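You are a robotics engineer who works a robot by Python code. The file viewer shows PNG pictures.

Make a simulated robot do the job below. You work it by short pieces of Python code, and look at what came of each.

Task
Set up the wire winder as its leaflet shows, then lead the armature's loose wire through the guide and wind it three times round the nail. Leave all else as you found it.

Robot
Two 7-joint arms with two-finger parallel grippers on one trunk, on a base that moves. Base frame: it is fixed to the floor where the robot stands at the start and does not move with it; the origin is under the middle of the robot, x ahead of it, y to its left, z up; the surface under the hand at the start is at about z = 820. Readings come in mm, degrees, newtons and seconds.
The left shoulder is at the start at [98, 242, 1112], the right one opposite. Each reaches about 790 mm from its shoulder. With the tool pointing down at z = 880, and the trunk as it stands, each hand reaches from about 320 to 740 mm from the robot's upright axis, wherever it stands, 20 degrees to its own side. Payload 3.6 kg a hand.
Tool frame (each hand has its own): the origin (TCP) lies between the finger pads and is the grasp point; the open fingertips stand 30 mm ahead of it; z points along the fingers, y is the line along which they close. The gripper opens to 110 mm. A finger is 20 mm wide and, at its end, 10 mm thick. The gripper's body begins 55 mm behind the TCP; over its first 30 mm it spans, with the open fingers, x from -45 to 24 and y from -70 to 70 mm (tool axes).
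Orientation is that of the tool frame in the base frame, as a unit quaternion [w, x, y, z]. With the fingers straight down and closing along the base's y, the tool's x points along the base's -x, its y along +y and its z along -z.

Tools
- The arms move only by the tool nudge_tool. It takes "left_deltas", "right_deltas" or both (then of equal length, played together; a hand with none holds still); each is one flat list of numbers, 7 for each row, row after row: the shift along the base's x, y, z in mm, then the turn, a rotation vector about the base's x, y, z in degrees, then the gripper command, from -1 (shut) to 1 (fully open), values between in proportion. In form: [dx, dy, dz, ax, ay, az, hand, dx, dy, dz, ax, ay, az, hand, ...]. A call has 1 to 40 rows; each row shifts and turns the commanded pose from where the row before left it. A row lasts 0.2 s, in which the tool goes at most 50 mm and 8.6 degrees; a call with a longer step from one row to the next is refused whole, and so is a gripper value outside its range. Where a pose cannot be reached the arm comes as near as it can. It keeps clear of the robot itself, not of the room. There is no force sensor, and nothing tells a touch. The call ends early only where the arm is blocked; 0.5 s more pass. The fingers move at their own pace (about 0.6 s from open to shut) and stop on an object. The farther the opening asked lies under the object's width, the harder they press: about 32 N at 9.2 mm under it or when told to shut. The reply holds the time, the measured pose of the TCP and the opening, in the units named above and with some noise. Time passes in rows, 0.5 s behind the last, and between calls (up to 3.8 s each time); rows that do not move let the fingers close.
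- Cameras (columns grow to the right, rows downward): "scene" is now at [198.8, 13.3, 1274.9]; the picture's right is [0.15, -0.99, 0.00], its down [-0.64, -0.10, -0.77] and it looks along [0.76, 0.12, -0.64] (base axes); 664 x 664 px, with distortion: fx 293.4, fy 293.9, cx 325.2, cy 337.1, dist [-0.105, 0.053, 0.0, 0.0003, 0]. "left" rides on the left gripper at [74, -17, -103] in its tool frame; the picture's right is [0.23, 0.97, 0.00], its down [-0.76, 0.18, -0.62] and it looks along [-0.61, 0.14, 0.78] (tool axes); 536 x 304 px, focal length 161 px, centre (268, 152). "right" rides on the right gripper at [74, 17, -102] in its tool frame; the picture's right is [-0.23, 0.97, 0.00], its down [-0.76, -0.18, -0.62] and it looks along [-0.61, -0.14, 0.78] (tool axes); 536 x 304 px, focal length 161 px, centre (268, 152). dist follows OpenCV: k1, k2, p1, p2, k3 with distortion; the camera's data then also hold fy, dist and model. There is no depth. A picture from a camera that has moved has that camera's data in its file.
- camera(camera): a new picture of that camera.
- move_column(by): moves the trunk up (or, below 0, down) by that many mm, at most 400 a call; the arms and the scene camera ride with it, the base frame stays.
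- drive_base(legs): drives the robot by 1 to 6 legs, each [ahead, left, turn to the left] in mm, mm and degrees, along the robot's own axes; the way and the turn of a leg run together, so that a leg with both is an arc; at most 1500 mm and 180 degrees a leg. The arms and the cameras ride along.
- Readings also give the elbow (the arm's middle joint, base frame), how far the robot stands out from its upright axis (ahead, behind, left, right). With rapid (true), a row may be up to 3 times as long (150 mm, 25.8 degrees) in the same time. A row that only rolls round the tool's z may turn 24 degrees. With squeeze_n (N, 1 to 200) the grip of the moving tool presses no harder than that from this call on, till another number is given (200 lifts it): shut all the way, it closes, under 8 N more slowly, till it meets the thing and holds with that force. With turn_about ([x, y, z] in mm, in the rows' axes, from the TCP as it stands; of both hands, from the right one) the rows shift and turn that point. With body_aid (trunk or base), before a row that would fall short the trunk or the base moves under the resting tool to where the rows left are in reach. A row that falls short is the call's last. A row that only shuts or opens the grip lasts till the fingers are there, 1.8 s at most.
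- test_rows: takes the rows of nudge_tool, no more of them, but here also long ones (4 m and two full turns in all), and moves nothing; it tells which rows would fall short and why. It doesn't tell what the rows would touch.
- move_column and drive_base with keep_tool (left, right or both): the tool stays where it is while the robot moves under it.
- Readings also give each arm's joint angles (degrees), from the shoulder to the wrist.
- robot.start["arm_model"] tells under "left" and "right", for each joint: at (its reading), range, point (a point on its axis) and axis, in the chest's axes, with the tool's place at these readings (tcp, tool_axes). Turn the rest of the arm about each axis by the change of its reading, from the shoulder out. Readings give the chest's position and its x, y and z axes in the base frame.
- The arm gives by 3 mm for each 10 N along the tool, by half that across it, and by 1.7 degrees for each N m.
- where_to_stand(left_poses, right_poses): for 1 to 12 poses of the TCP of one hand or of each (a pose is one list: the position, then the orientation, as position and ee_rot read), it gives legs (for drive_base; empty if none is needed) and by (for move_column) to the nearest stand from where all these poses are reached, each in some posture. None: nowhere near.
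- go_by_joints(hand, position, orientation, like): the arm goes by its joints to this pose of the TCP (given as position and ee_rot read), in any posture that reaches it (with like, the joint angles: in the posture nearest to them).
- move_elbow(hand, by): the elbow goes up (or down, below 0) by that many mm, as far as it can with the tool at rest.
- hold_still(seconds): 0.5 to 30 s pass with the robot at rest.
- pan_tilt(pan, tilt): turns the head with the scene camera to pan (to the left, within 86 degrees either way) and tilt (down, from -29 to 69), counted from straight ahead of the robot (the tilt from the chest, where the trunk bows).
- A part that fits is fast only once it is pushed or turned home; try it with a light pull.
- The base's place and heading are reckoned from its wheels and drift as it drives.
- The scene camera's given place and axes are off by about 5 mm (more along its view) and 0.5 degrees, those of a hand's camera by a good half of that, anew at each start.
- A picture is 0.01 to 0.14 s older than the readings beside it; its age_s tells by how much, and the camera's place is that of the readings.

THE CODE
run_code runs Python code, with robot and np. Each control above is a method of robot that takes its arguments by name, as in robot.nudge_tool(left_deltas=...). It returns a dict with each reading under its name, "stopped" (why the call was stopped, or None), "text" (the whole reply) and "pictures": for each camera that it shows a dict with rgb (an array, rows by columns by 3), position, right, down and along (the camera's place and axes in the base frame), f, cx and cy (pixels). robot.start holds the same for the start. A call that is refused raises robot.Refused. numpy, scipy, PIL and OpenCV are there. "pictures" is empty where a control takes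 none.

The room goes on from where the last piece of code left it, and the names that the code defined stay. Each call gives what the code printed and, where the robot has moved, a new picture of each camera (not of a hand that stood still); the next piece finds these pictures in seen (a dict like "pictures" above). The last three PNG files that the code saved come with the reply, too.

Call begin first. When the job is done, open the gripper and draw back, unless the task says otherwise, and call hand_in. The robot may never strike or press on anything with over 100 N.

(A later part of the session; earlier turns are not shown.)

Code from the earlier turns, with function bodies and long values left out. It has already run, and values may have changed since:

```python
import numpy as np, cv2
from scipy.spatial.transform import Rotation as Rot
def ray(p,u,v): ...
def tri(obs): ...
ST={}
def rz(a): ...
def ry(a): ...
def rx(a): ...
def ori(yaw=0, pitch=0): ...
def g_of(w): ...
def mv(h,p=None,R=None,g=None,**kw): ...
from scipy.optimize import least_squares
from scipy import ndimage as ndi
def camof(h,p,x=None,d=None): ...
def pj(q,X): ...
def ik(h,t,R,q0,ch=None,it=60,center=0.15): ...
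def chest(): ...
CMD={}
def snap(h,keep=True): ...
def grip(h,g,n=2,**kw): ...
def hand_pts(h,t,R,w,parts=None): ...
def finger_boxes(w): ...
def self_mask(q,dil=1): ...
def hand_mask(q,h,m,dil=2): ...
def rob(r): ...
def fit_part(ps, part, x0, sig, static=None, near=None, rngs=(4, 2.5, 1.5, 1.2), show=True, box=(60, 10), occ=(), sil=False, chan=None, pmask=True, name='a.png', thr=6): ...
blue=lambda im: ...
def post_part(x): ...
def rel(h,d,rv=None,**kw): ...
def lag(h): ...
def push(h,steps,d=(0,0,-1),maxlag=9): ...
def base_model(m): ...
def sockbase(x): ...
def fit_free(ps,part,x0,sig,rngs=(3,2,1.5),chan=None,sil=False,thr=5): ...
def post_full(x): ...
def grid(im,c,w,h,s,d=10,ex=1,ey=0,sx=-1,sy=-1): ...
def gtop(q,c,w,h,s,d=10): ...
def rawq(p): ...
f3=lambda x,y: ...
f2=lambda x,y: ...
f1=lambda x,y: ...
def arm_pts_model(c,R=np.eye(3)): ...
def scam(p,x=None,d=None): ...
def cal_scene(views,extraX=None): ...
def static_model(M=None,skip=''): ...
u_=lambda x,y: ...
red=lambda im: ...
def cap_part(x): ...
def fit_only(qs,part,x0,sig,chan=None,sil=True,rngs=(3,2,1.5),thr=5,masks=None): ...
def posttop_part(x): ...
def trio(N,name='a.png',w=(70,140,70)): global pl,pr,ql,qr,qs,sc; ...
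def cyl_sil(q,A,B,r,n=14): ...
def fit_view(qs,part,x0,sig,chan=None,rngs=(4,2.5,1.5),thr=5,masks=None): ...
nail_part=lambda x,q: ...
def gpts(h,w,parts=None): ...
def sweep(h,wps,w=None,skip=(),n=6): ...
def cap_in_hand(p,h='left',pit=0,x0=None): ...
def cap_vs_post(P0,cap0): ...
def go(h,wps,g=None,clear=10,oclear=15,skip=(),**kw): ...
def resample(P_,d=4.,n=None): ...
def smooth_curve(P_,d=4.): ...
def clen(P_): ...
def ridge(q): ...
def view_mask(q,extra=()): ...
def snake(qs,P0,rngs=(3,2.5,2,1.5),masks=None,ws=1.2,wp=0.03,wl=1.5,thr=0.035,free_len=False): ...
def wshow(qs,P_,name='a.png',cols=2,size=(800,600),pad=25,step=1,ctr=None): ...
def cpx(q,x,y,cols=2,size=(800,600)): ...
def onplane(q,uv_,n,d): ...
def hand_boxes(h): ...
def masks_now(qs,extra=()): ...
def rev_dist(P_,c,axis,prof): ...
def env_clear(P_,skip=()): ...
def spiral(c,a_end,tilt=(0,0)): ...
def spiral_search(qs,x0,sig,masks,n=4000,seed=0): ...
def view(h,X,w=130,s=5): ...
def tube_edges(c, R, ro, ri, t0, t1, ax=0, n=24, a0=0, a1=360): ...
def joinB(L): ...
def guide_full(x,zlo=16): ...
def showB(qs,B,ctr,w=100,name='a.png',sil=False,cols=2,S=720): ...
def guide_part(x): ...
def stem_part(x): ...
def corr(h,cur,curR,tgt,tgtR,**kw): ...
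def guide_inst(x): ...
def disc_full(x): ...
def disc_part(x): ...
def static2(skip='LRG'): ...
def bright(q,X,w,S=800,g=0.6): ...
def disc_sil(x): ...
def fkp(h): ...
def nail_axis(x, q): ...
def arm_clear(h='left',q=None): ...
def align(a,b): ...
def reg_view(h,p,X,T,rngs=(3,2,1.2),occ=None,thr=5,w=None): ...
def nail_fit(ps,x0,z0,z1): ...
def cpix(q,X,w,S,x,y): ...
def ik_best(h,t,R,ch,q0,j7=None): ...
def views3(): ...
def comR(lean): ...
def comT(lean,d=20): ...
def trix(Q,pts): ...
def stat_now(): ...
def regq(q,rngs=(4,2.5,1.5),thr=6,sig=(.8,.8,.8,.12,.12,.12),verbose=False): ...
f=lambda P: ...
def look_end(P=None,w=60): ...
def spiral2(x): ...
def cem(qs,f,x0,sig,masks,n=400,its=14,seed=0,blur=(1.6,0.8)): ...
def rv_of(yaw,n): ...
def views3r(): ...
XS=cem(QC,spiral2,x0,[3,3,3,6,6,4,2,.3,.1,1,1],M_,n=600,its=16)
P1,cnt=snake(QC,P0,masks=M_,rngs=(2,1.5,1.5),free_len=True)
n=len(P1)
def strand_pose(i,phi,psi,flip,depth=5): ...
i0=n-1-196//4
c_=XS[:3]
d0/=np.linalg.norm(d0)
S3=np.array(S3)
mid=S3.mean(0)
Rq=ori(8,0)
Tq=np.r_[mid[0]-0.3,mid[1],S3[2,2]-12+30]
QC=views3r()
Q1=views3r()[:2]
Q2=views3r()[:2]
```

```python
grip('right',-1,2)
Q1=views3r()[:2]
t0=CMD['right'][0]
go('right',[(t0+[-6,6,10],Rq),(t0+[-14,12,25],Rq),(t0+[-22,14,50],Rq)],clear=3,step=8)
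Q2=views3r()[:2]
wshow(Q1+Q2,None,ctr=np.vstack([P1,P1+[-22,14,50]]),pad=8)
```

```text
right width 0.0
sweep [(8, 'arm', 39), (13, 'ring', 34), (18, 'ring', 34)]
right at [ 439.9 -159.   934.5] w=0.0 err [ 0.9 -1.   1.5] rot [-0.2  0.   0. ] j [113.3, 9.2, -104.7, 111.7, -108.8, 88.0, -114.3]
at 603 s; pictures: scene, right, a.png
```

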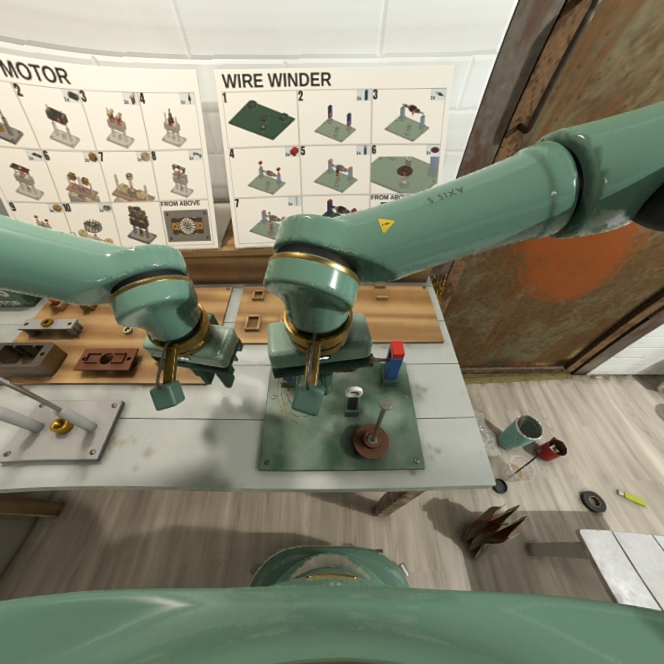

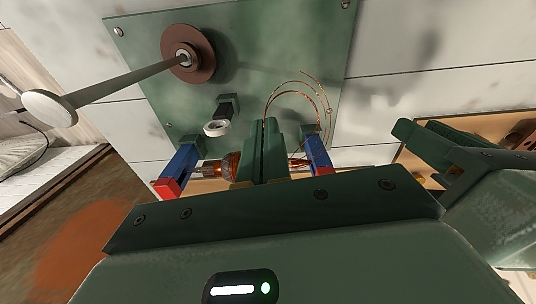

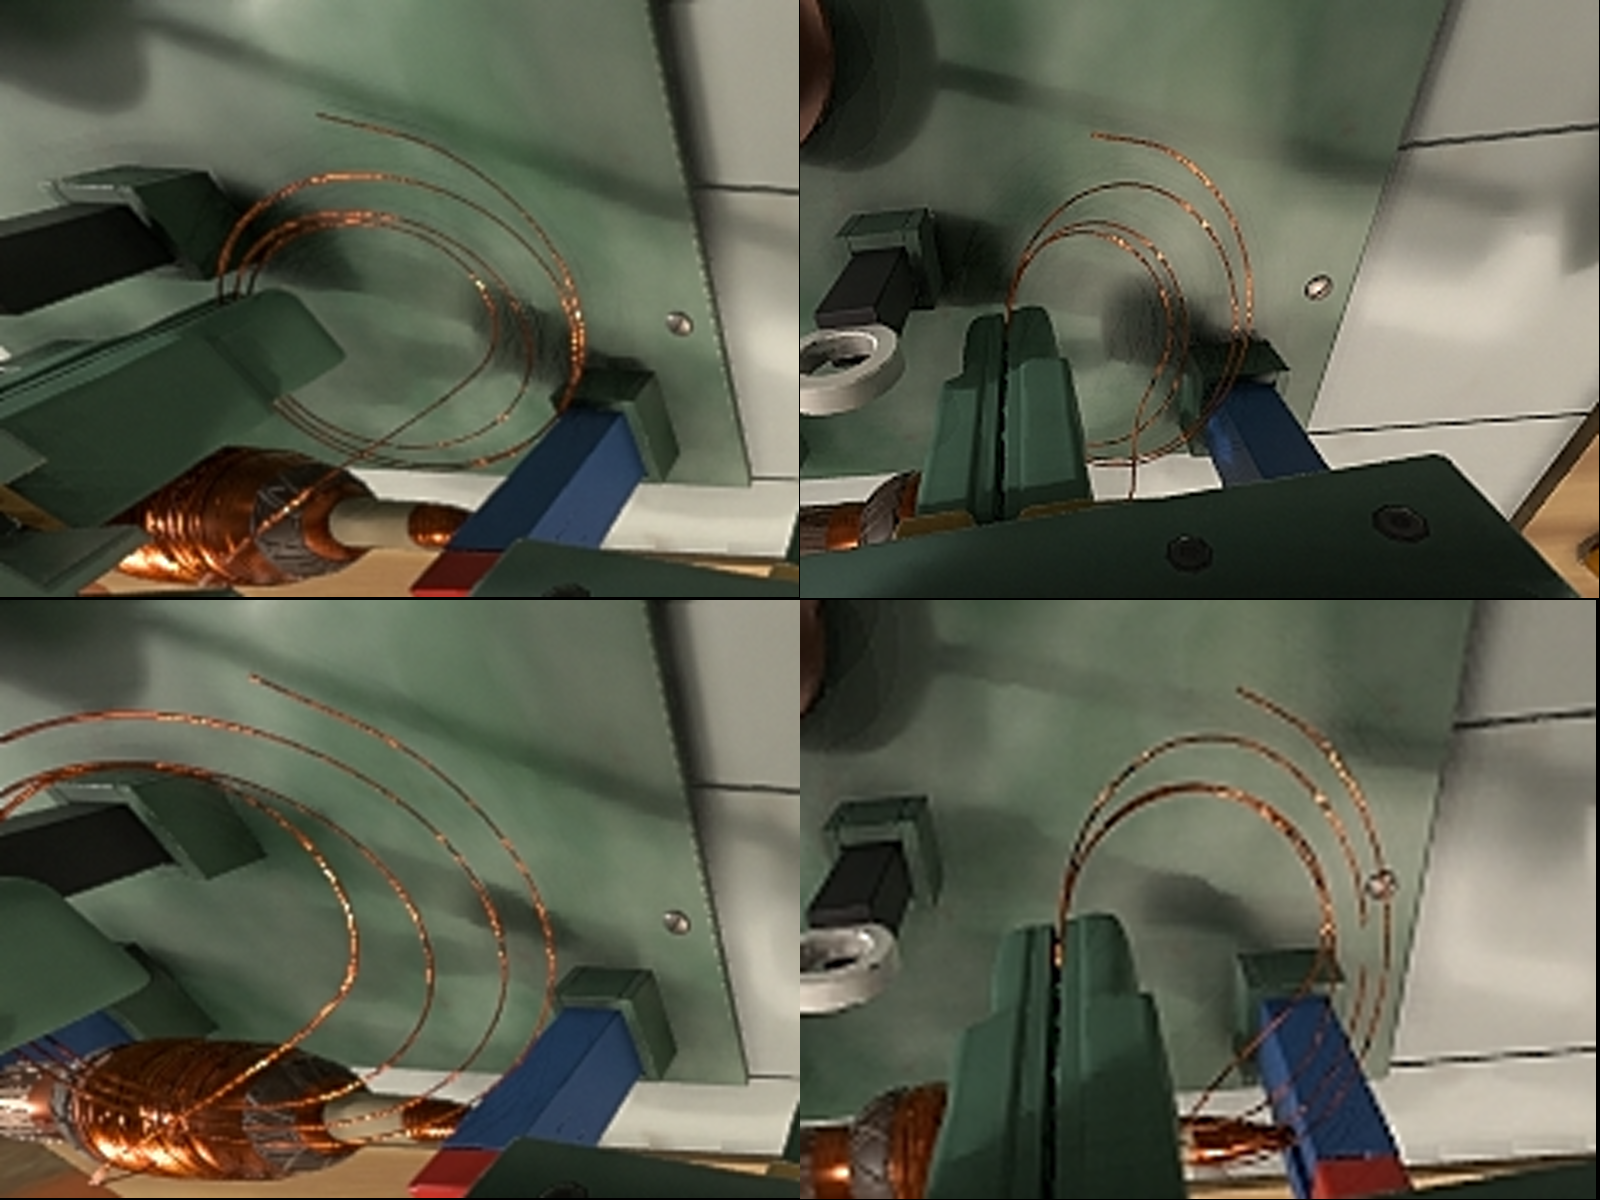

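```python
from scipy.interpolate import splprep,splev
def dens(poly,n=120):
    poly=np.array(poly,float);tck,u_=splprep(poly.T,s=0,k=min(3,len(poly)-1));return np.array(splev(np.linspace(0,1,n),tck)).T
def curve2(qa,pa,qb,pb,step=4.,sm=1.5,open_end=False):
    # pa,pb pixel polylines, both starting at the same wire point; monotone epipolar matching
    A=dens(pa);B=dens(pb);oa=qa['position'];ob=qb['position']
    da=np.array([ray(qa,*a)[1] for a in A]);db=np.array([ray(qb,*b_)[1] for b_ in B])
    N_=np.cross(da[:,None],db[None]);nn=np.linalg.norm(N_,axis=2);D=np.abs(N_@(ob-oa))/nn
    n=len(A);C=np.full((n,n),1e9);C[0,0]=D[0,0];Pv={}
    for i in range(n):
        for j in range(n):
            for di,dj in((1,1),(1,2),(2,1),(1,3),(3,1),(1,5),(5,1)):
                if i>=di and j>=dj:
                    c=C[i-di,j-dj]+(D[i,j]+0.15*abs(np.log(di/dj)))*(di+dj)/2
                    if c<C[i,j]: C[i,j]=c;Pv[i,j]=(i-di,j-dj)
    ends=[(n-1,j) for j in range(n//3,n)]+[(i,n-1) for i in range(n//3,n)] if open_end else [(n-1,n-1)]
    k=min(ends,key=lambda e:C[e]/(e[0]+e[1]));print('match cost',(C[k]/(k[0]+k[1])*2).round(2),k);M=[k]
    while k in Pv: k=Pv[k];M.append(k)
    X=np.array([tri([(qa,*A[i]),(qb,*B[j])])[0] for i,j in M[::-1]])
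    return resample(ndi.gaussian_filter1d(X,sm,axis=0,mode='nearest'),step)
def clk(q,pts,size=(800,600)): return [cpx(q,x_,y_,size=size) for x_,y_ in pts]
ta=clk(Q2[0],[(251,678),(330,712),(400,748),(470,803),(525,875),(550,950),(548,1010)])
tb=clk(Q2[1],[(1238,689),(1290,718),(1335,760),(1370,820),(1387,900),(1383,980),(1360,1050),(1320,1110)])
TL=curve2(Q2[0],ta,Q2[1],tb,open_end=True);print(TL[::2].round(1))
print('anchor',onplane(Q2[0],cpx(Q2[0],100,1180),np.array([0,1.,0]),-187.5))
```

```text
match cost 0.19 (119, 88)
[[ 403.  -123.9  871.5]
 [ 406.8 -117.2  869.3]
 [ 411.4 -111.4  865.9]
 [ 416.7 -105.5  864.1]
 [ 422.9 -100.1  863.8]
 [ 429.8  -95.7  864.5]
 [ 437.2  -92.5  865.9]
 [ 444.8  -90.5  868.2]
 [ 452.3  -89.7  871.2]
 [ 459.6  -90.   874.9]
 [ 466.5  -91.5  879. ]]
anchor [ 495.74 -187.5   918.42]
at 603 s; pictures: none, as the robot has not moved
```

```python
AN=np.array([500.5,-187.5,911.])
SPn=np.vstack([P1+[-22,22,48],TL]);tR,RR=CMD['right']
def rig(Rr,d=(0,0,0)): return AN+Rr@(tR-AN)+d,Rr@RR
ch=chest()
for psi,th,pit in((-60,75,0),(-50,60,10),(-70,60,10),(-45,50,25),(-80,70,10)):
    Rr=ry(pit)@rx(th)@rz(psi);t,R=rig(Rr)
    q,err,mar,el=ik('right',t,R,ST['right_joint angles'],center=.3)
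    E=AN+(TL-AN)@Rr.T;tg=E[0]-E[5];tg/=np.linalg.norm(tg);c=AN+(SPn.mean(0)-AN)@Rr.T;inw=c-E[3];inw-=tg*(inw@tg);inw/=np.linalg.norm(inw)
    cl=[round(env_clear(AN+(SPn-AN)@Rot.from_rotvec(Rot.from_matrix(Rr).as_rotvec()*s).as_matrix().T)[0]) for s in np.linspace(0,1,8)]
    print(psi,th,pit,'R',t.round(0),R[:,2].round(2),q.round(0),round(err),round(mar),env_clear(hand_pts('right',t,R,0)),cl)
    print('    end',E[0].round(0),'tan',tg.round(2),'inw',inw.round(2),'n',np.cross(tg,inw).round(2))
```

```text
-60 75 0 R [ 495. -191.  982.] [ 0.    0.97 -0.26] [  64.   46.  -66.  117.  -75.   40. -100.] 0 27 (np.float64(24.349751900854013), 'postR') [16, 9, 10, 16, 30, 48, 62, 62]
    end [ 507. -119. 1013.] tan [-0.94 -0.3   0.17] inw [ 0.21 -0.89 -0.39] n [ 0.27 -0.33  0.9 ]
-50 60 10 R [ 496. -174.  981.] [-0.09  0.87 -0.49] [ 78.  41. -75. 114. -86.  52. -89.] 0 30 (np.float64(44.40529840813311), 'postR') [16, 7, 11, 11, 16, 30, 46, 60]
    end [501. -95. 993.] tan [-0.91 -0.33  0.26] inw [ 0.29 -0.94 -0.16] n [ 0.3  -0.07  0.95]
-70 60 10 R [ 519. -173.  978.] [-0.09  0.87 -0.49] [ 79.  38. -75. 108. -83.  54. -74.] 0 36 (np.float64(43.2258272953375), 'postR') [16, 3, 9, 10, 20, 34, 49, 59]
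    end [540. -97. 984.] tan [-0.83 -0.16  0.53] inw [ 0.07 -0.98 -0.19] n [ 0.55 -0.12  0.82]
-45 50 25 R [ 507. -163.  978.] [-0.27  0.77 -0.58] [ 84.  33. -78. 101. -81.  68. -94.] 0 43 (np.float64(43.26018091961541), 'postL') [16, 5, 6, 11, 10, 19, 31, 44]
    end [505. -84. 977.] tan [-0.8  -0.36  0.48] inw [ 0.36 -0.93 -0.08] n [0.47 0.11 0.88]
-80 70 10 R [ 531. -186.  976.] [-0.06  0.94 -0.34] [ 72.  41. -70. 106. -72.  49. -77.] 0 38 (np.float64(28.43094447942294), 'postR') [16, 4, 11, 11, 26, 44, 58, 58]
    end [ 561. -114.  989.] tan [-0.75 -0.18  0.63] inw [-0.07 -0.94 -0.34] n [ 0.65 -0.3   0.7 ]
at 603 s; pictures: none, as the robot has not moved
```

```python
go('left',[([470,50,990],ori(0,5))])
Rr=rx(75)@rz(-60);rv=Rot.from_matrix(Rr).as_rotvec()
def sw(s): 
    t,R=rig(Rot.from_rotvec(rv*s).as_matrix());return t+np.array([-6,0,6])*np.sin(np.pi*min(1,s*1.5)),R
go('right',[sw(s) for s in np.linspace(0,1,13)[1:7]],clear=8,step=12,astep=5)
Q1=views3r()
go('right',[sw(s) for s in np.linspace(0,1,13)[7:]],clear=8,step=12,astep=5)
Q2=views3r()
wshow(Q1+Q2,None,ctr=np.array([[420,-220,900],[560,-80,1030],[440,-80,1000],[560,-200,900]]),pad=8,cols=3,size=(640,560))
```

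```text
sweep [(57, 'table', 41)]
left at [469.8  49.6 987.9] w=23.9 err [-0.2 -0.4 -2.1] rot [-0.1  0.2  0. ] j [140.0, 51.4, -126.9, 130.8, -103.5, 83.3, -132.7]
sweep [(27, 'ring', 81), (33, 'ring', 92), (34, 'nailh', 100), (35, 'nailh', 106), (37, 'nailh', 116), (38, 'nailh', 126)]
right at [ 462.1 -161.8  971.8] w=0.0 err [-0.3 -1.5 -0.3] rot [ 0.1 -0.2 -0.2] j [93.9, 32.2, -85.8, 115.0, -96.1, 68.1, -103.0]
sweep [(40, 'nailh', 136), (41, 'nailh', 149), (41, 'postR', 154), (36, 'postR', 156), (32, 'postR', 158), (24, 'postR', 161)]
right at [ 495.2 -193.3  982. ] w=0.0 err [-0.1 -2.1 -0.3] rot [-0.1 -0.2 -0.3] j [63.9, 46.4, -66.3, 117.3, -74.8, 39.4, -99.7]
at 610 s; pictures: scene, right, left, a.png
```

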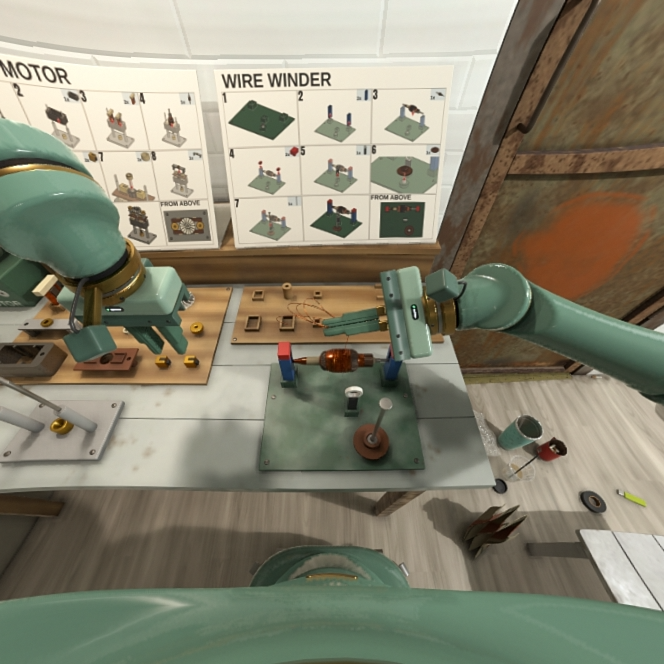

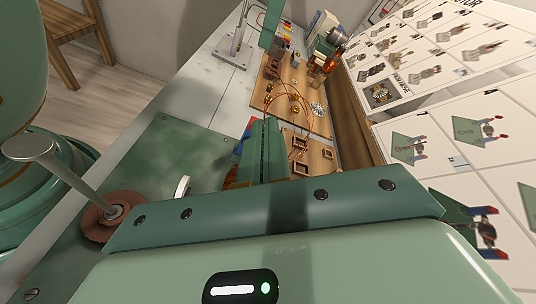

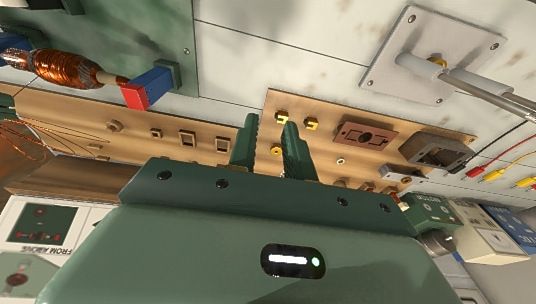

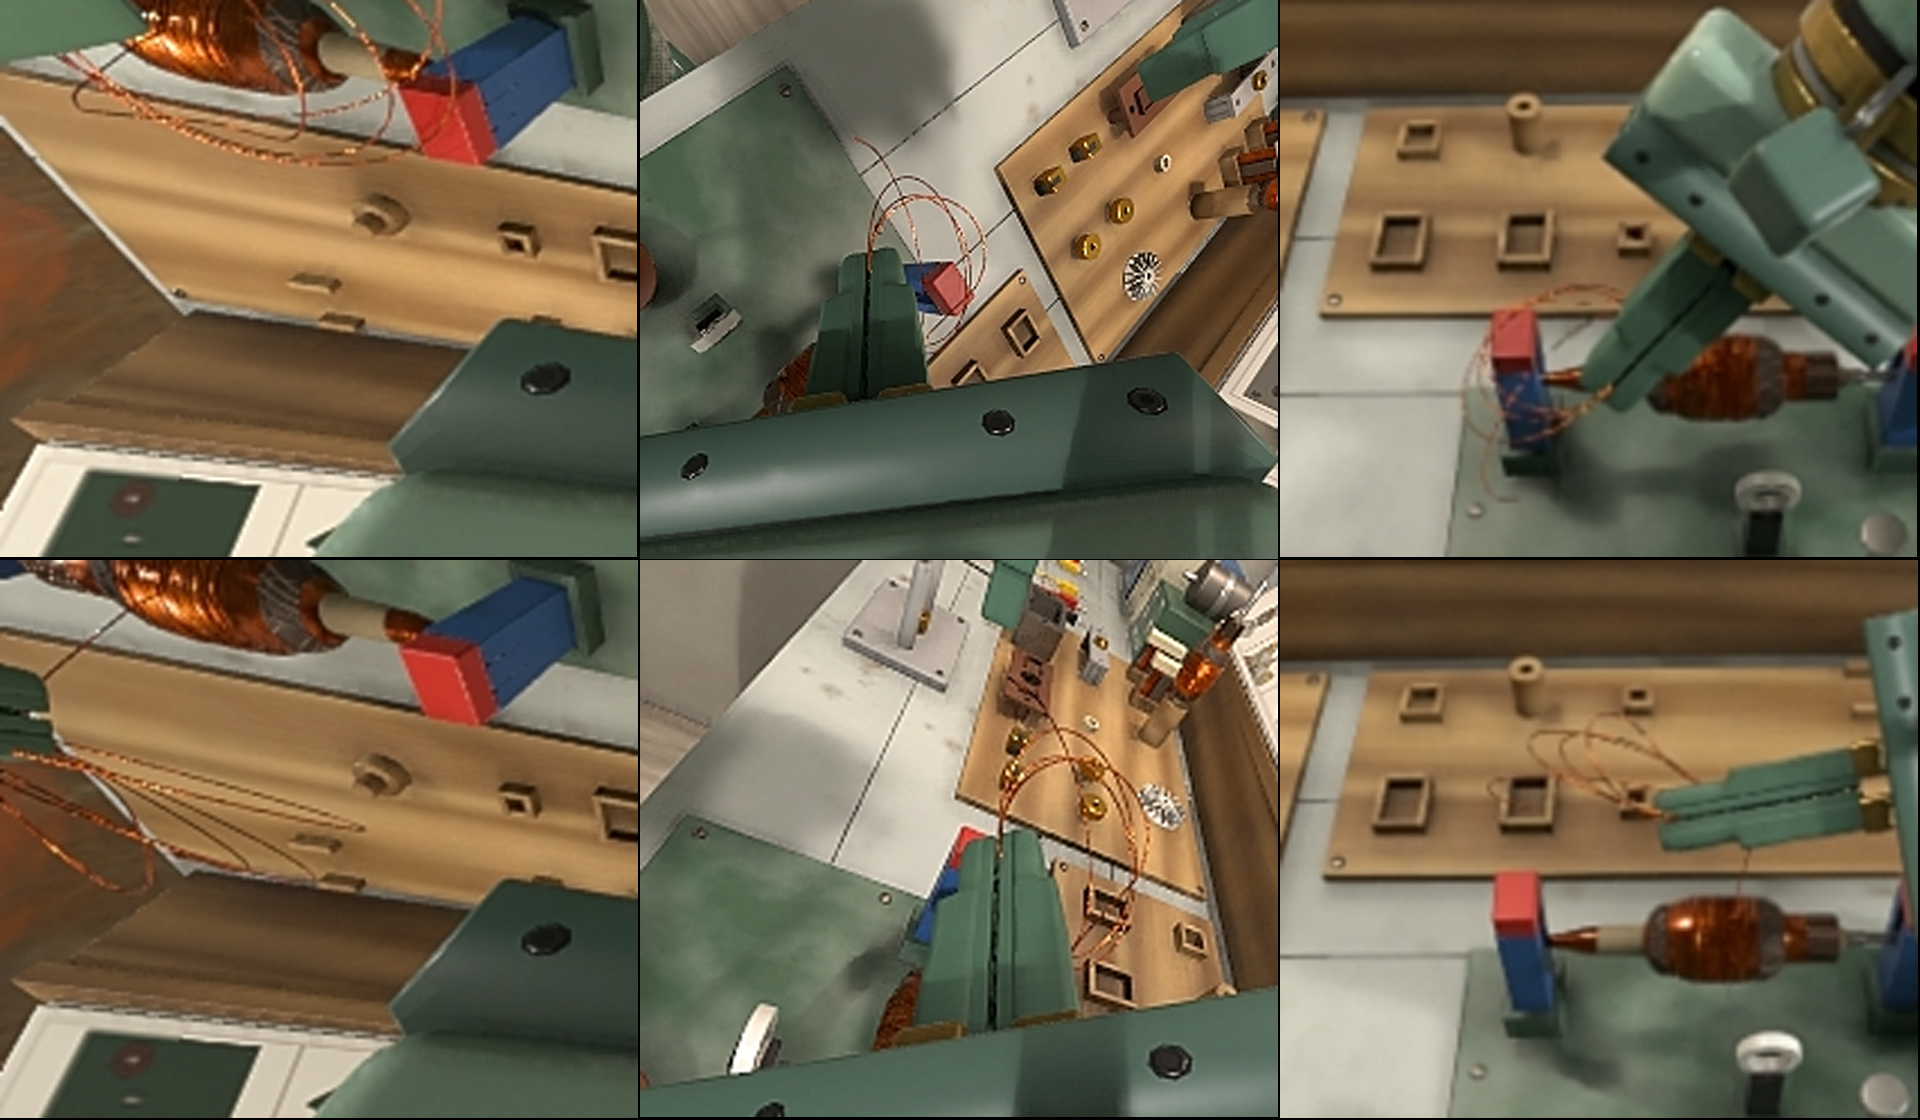

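```python
QT=[Q2[1],Q2[2]]
go('left',[([520,30,1010],ori(0,10)),([555,20,985],ori(0,15))],g=g_of(30));QT.append(regq(camof('left',snap('left'))))
go('left',[([540,20,1030],ori(60,0)),([540,20,1030],ori(130,0)),([500,0,1000],ori(190,0))]);QT.append(regq(camof('left',snap('left'))))
go('left',[([510,-20,1010],ori(260,35))]);QT.append(regq(camof('left',snap('left'))));print(arm_clear())
wshow(QT,None,ctr=np.array([[480,-170,950],[580,-170,1030],[480,-90,1020],[570,-90,950]]),pad=8,cols=3,size=(640,560))
```

```text
sweep [(71, 'kit2c', 151), (92, 'kit2c', 134)]
left at [555.3  19.9 985. ] w=30.1 err [ 0.3 -0.1 -0. ] rot [0.1 0.2 0.1] j [133.4, 42.1, -124.0, 118.4, -109.8, 76.4, -129.0]
sweep [(100, 'kit2', 135), (114, 'kit2b', 157), (81, 'postL', 120)]
left at [501.1   1.7 999.7] w=30.1 err [ 1.1  1.7 -0.3] rot [ 0.1  0.1 -0.1] j [130.3, 42.0, -114.6, 118.6, -100.1, 91.5, 53.1]
sweep [(43, 'kit2c', 114)]
left at [ 512.   -19.7 1010.5] w=30.1 err [2.  0.3 0.5] rot [ 0.2 -0.1  0.1] j [115.9, 56.3, -103.4, 114.0, -76.8, 72.2, 109.4]
(134, array([ 348.,  312., 1185.]))
at 620 s; pictures: scene, left, a.png
```

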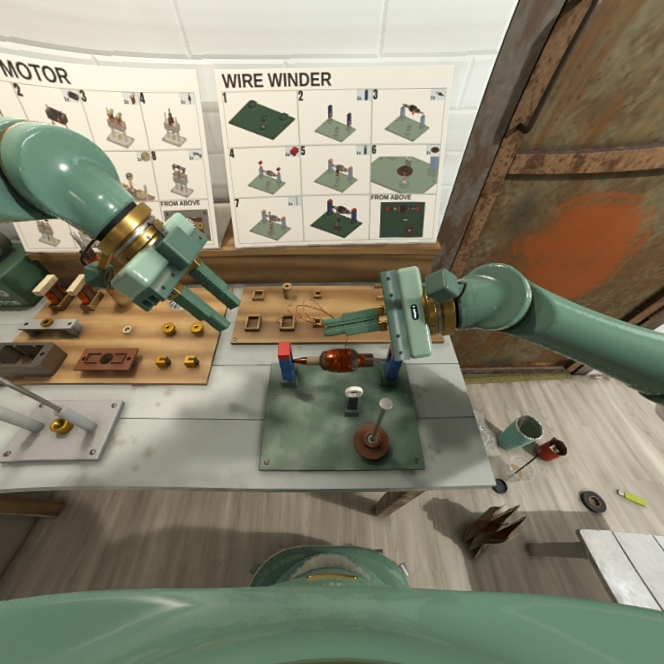

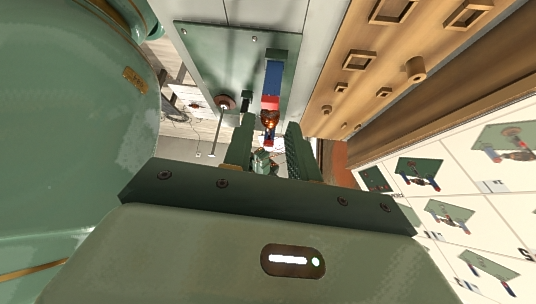

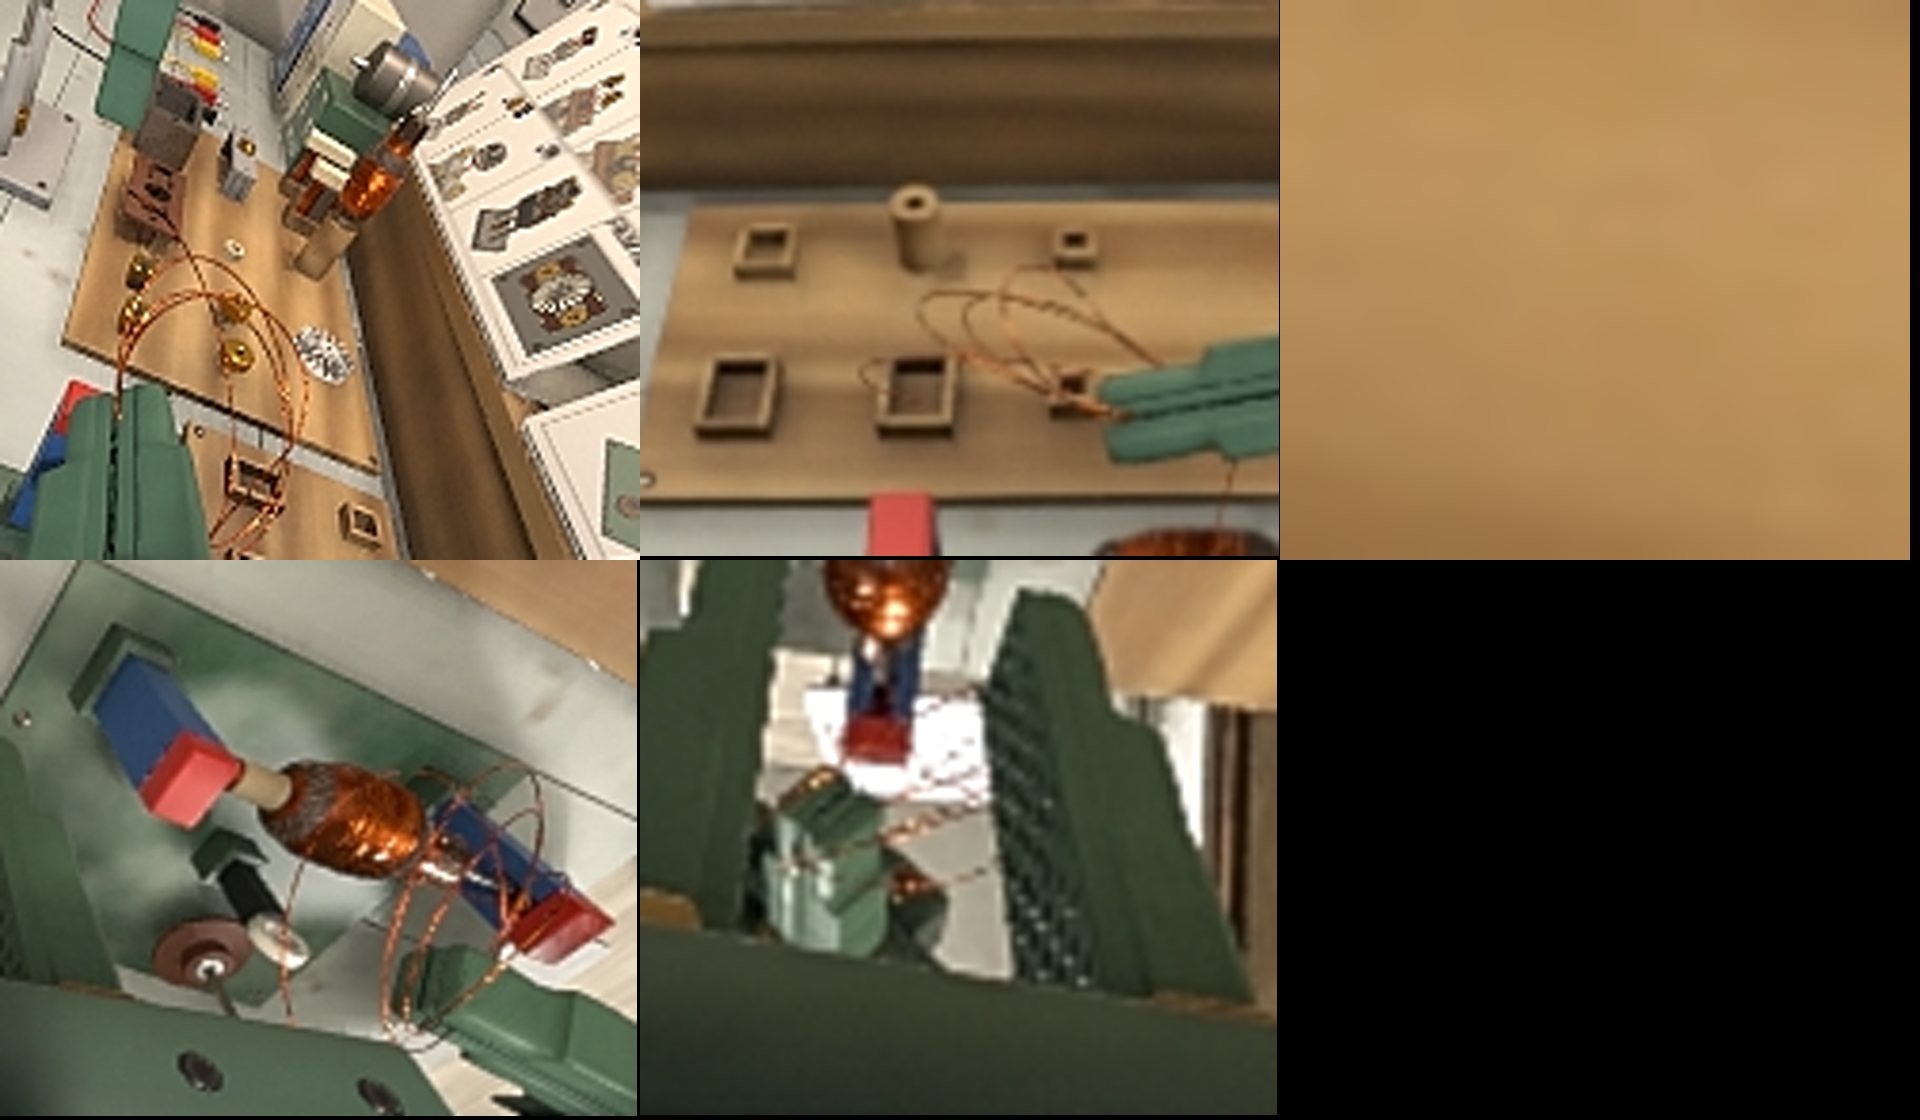

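```python
QT=[Q2[1],Q2[2]]
go('left',[([520,-40,1090],ori(265,10)),([520,-100,1100],ori(265,5))],g=g_of(100));QT.append(regq(camof('left',snap('left'))))
go('left',[([480,-60,1080],ori(200,0))],g=g_of(30));QT.append(regq(camof('left',snap('left'))))
go('left',[([520,-40,1070],ori(110,0)),([520,-40,1060],ori(20,0))]);QT.append(regq(camof('left',snap('left'))));print(arm_clear())
wshow(QT,None,ctr=np.array([[490,-170,960],[570,-170,1020],[490,-100,1020],[560,-100,960]]),pad=8,cols=3,size=(640,560))
```

```text
sweep [(65, 'kit2c', 122), (146, 'postL', 101)]
left at [ 519.  -100.6 1100.3] w=100.5 err [-1.  -0.6  0.3] rot [ 0.1 -0.2 -0.1] j [135.1, 25.9, -105.0, 101.6, -87.7, 97.2, 125.9]
sweep [(128, 'postL', 77)]
left at [ 480.2  -59.6 1083.1] w=30.7 err [0.2 0.4 3.1] rot [-0.1  0.1 -0.3] j [137.9, 32.4, -107.3, 114.2, -90.1, 98.1, 65.1]
sweep [(122, 'postL', 98), (111, 'postL', 105)]
left at [ 521.1  -40.1 1060.8] w=30.7 err [ 1.1 -0.1  0.8] rot [-0.1  0.3 -0.2] j [136.0, 32.9, -112.2, 108.1, -91.7, 96.3, -121.9]
(216, array([ 389.,  216., 1289.]))
at 629 s; pictures: scene, left, a.png
```

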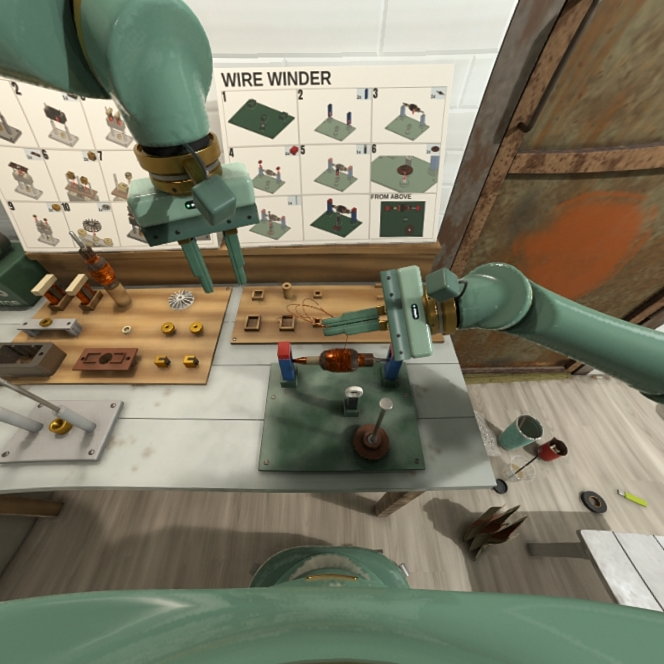

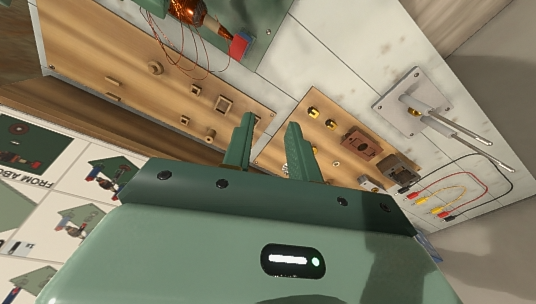

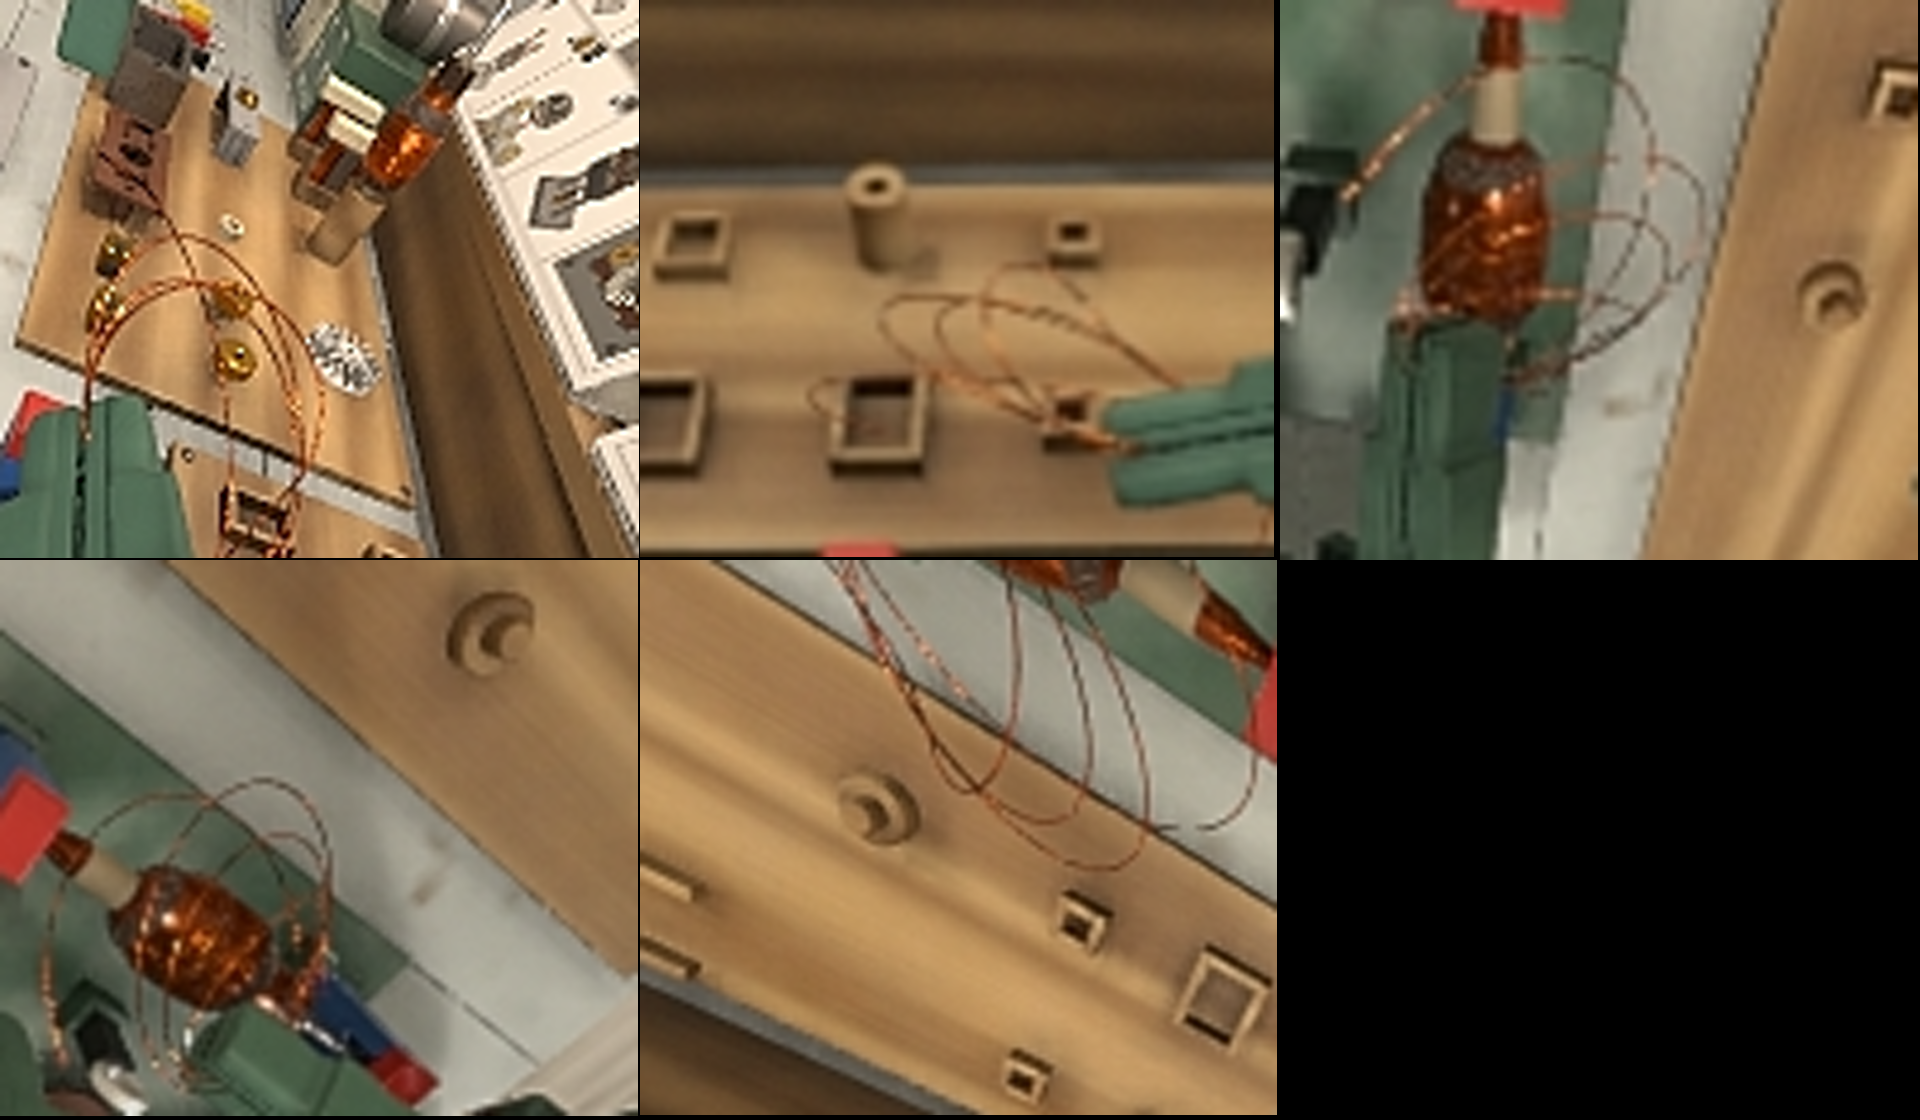

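```python
S3_=(640,560)
print(tri([(QT[2],*cpx(QT[2],1342,200,size=S3_)),(QT[3],*cpx(QT[3],62,1065,size=S3_))]))
ta=clk(QT[2],[(1342,200),(1400,135),(1470,75),(1545,60),(1620,90),(1650,150),(1640,230),(1600,310)],S3_)
tb=clk(QT[3],[(62,1065),(45,990),(50,920),(85,845),(140,802),(205,800),(270,850),(295,910)],S3_)
TL=curve2(QT[2],ta,QT[3],tb,open_end=True)
TL,cnt=snake(QT,TL,rngs=(4,3,2,1.5),free_len=True)
print(TL[::2].round(1),cnt[::2])
wshow(QT,TL,ctr=np.array([[490,-170,960],[570,-170,1020],[490,-100,1020],[560,-100,960]]),pad=8,cols=3,size=S3_)
```

```text
(array([ 474.29, -123.13,  998.75]), [array([-0. , -0.5]), array([0.4, 0.3])])
match cost 0.27 (119, 119)
[[ 478.9 -116.4 1006.2]
 [ 482.4 -111.1 1006.4]
 [ 485.4 -107.4 1003.4]
 [ 488.1 -105.4  998.2]
 [ 490.8 -104.5  992.2]
 [ 494.  -103.7  986.6]
 [ 498.2 -102.2  982.2]
 [ 503.2 -100.7  978.8]
 [ 507.8  -99.9  975.3]
 [ 510.3 -100.4  970.7]
 [ 510.6 -102.   965.1]
 [ 509.8 -104.4  959.2]
 [ 509.6 -107.2  953.4]
 [ 511.3 -109.8  948.3]
 [ 515.1 -111.9  944.8]
 [ 520.5 -113.7  943.5]
 [ 526.2 -115.8  944.5]
 [ 531.1 -118.9  946.9]
 [ 534.9 -123.2  949.3]
 [ 537.5 -128.7  950.7]
 [ 539.  -134.8  950.5]
 [ 539.6 -141.2  949.1]
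 [ 539.2 -147.5  947.5]
 [ 537.9 -153.8  946.5]
 [ 535.7 -159.7  947. ]
 [ 532.6 -165.   949. ]] [4. 4. 4. 3. 3. 2. 3. 2. 3. 1. 2. 1. 1. 1. 0. 0. 1. 1. 1. 4. 2. 1. 2. 2. 0. 3.]
at 629 s; pictures: a.png
```

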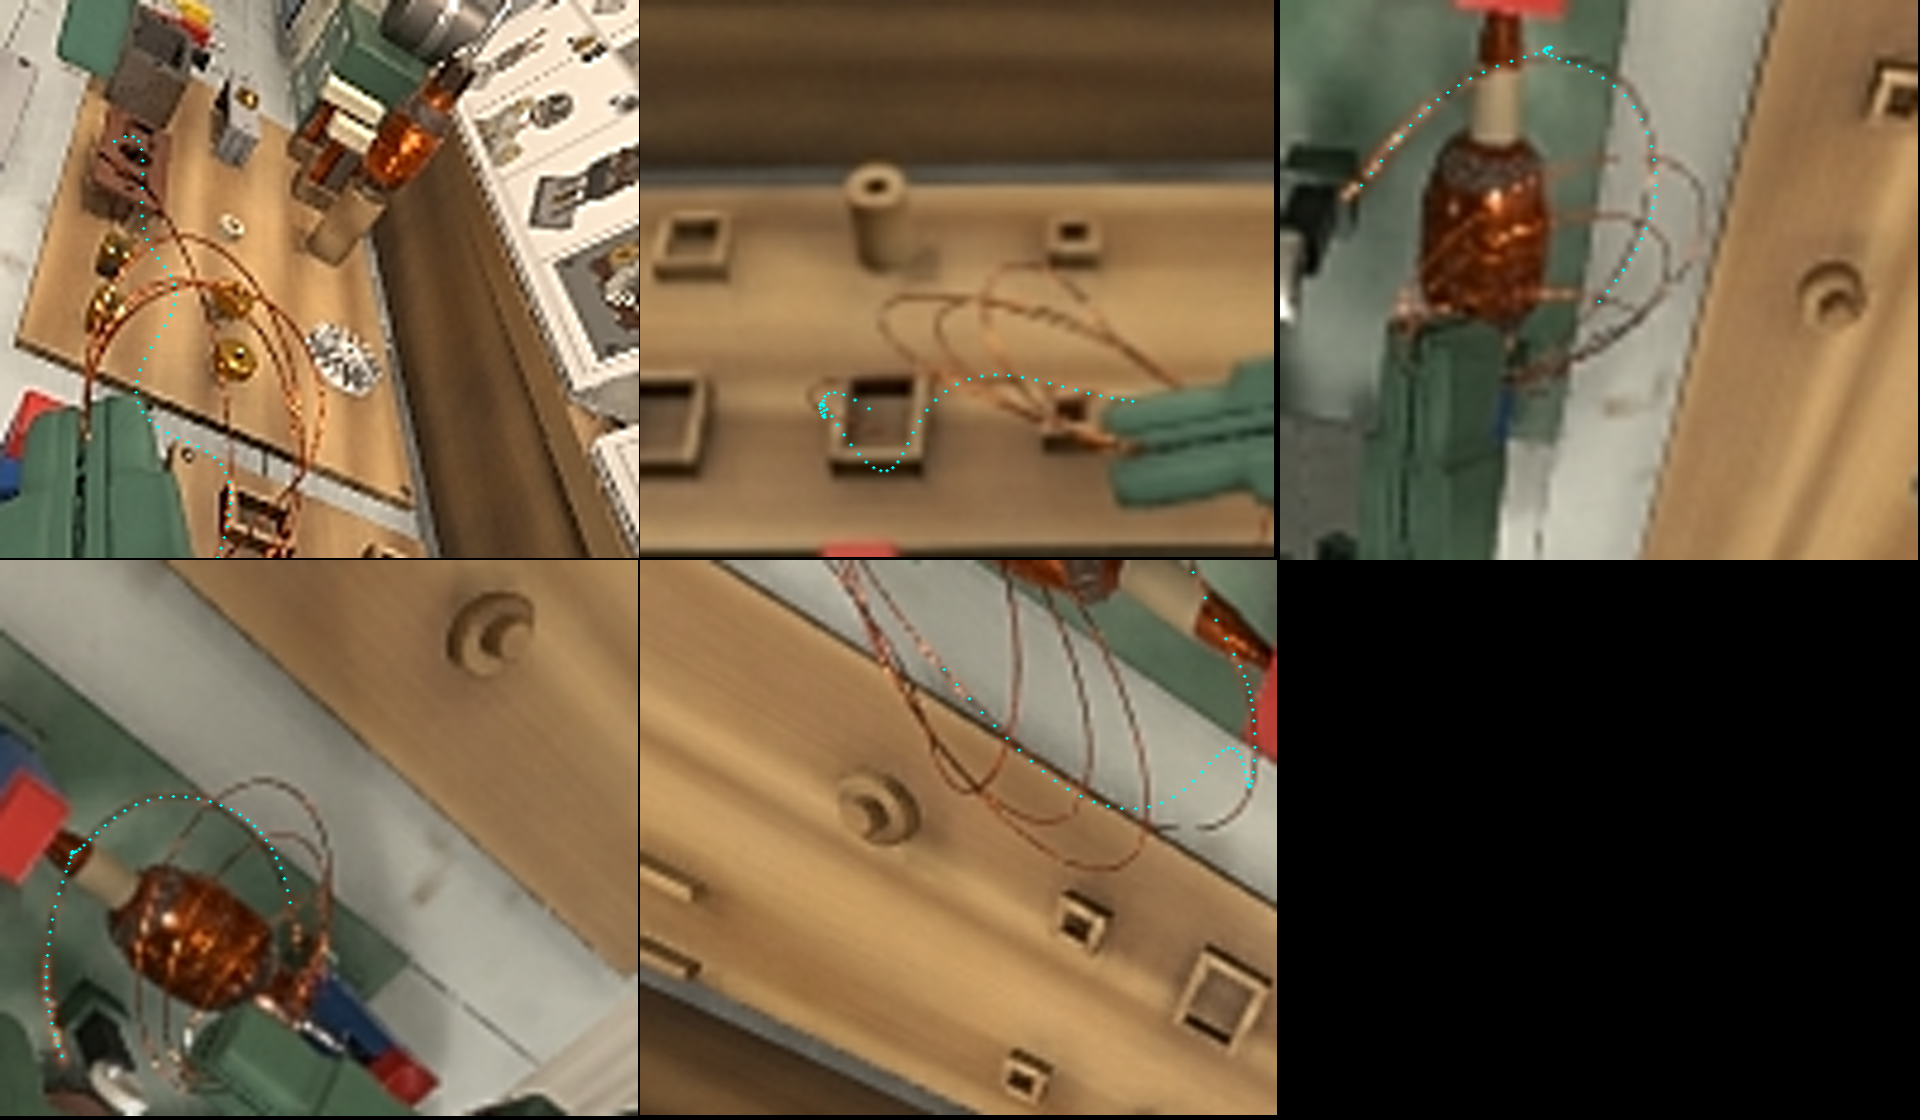

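```python
from scipy.interpolate import CubicSpline
def fit_clicks(QP,P0,nc=8,w3=0.15,wl=0.15,fix=(),step=4.):
    # QP: list of (q, pixel list); fix: list of (index,point,sigma)
    s0=np.r_[0,np.cumsum(np.linalg.norm(np.diff(P0,axis=0),axis=1))];C0=np.column_stack([np.interp(np.linspace(0,s0[-1],nc),s0,P0[:,k]) for k in range(3)])
    Bm=CubicSpline(np.arange(nc),np.eye(nc))(np.linspace(0,nc-1,nc*10))
    def res(z):
        C=z.reshape(nc,3);X=Bm@C;r=[]
        for q,px in QP:
            U_=pj(q,X);px=np.array(px);a=U_[:-1];d=np.diff(U_,axis=0);t=np.clip(((px[:,None]-a)*d).sum(2)/((d*d).sum(1)+1e-9),0,1)
            D=px[:,None]-(a+t[...,None]*d);k=(D*D).sum(2).argmin(1);r.append(D[np.arange(len(px)),k].ravel())
        L=np.linalg.norm(np.diff(C,axis=0),axis=1);r+=[w3*np.diff(C,3,axis=0).ravel(),wl*(L-L.mean())*3,0.01*(C-C0).ravel()]
        for i,p_,s in fix: r.append((C[i]-p_)/s)
        return np.concatenate(r)
    s=least_squares(res,C0.ravel(),loss='soft_l1',f_scale=1.5,max_nfev=60);X=Bm@s.x.reshape(nc,3);print('rms',np.sqrt(np.mean(s.fun**2)).round(2),'len',clen(X).round(0));return resample(X,step)
def clk2(q,pts): return (q,clk(q,pts,S3_))
QP=[(QT[2],ta),(QT[3],tb),clk2(QT[0],[(120,165),(160,210),(195,270),(222,340),(230,420),(232,480)]),clk2(QT[4],[(1195,565),(1235,640),(1255,730),(1245,805),(1200,830),(1150,825),(1050,770),(960,690),(900,620)])]
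P0=np.array([[474,-123,999],[490,-105,990],[515,-100,980],[538,-120,970],[543,-150,965],[530,-175,965.]])
TL=fit_clicks(QP,P0,fix=[(0,[474.3,-123.1,998.7],2.)])
TL,cnt=snake(QT,TL,rngs=(2,1.5),free_len=True,wp=0.2)
print(TL[::2].round(1),cnt[::2])
wshow(QT,TL,ctr=np.array([[490,-170,960],[570,-170,1020],[490,-100,1020],[560,-100,960]]),pad=8,cols=3,size=S3_)
```

```text
rms 0.3 len 155.0
[[ 475.1 -122.9  999. ]
 [ 479.8 -116.3 1000.3]
 [ 484.4 -110.   999.8]
 [ 489.2 -104.7  997.3]
 [ 494.5 -101.2  993. ]
 [ 500.2  -99.1  987.8]
 [ 506.3  -98.6  982.6]
 [ 512.6  -99.3  977.6]
 [ 518.7 -101.2  972.8]
 [ 524.2 -104.5  968. ]
 [ 528.8 -109.   963.4]
 [ 532.4 -114.7  959.2]
 [ 535.3 -121.3  955.6]
 [ 537.6 -128.5  952.6]
 [ 539.1 -136.   950.2]
 [ 539.4 -143.7  948.4]
 [ 538.1 -151.4  947.4]
 [ 535.6 -158.9  947.6]
 [ 532.2 -165.9  949. ]
 [ 528.1 -172.3  951.7]] [2. 4. 4. 3. 3. 2. 3. 3. 0. 2. 3. 2. 2. 4. 1. 1. 3. 0. 3. 2.]
at 629 s; pictures: a.png
```

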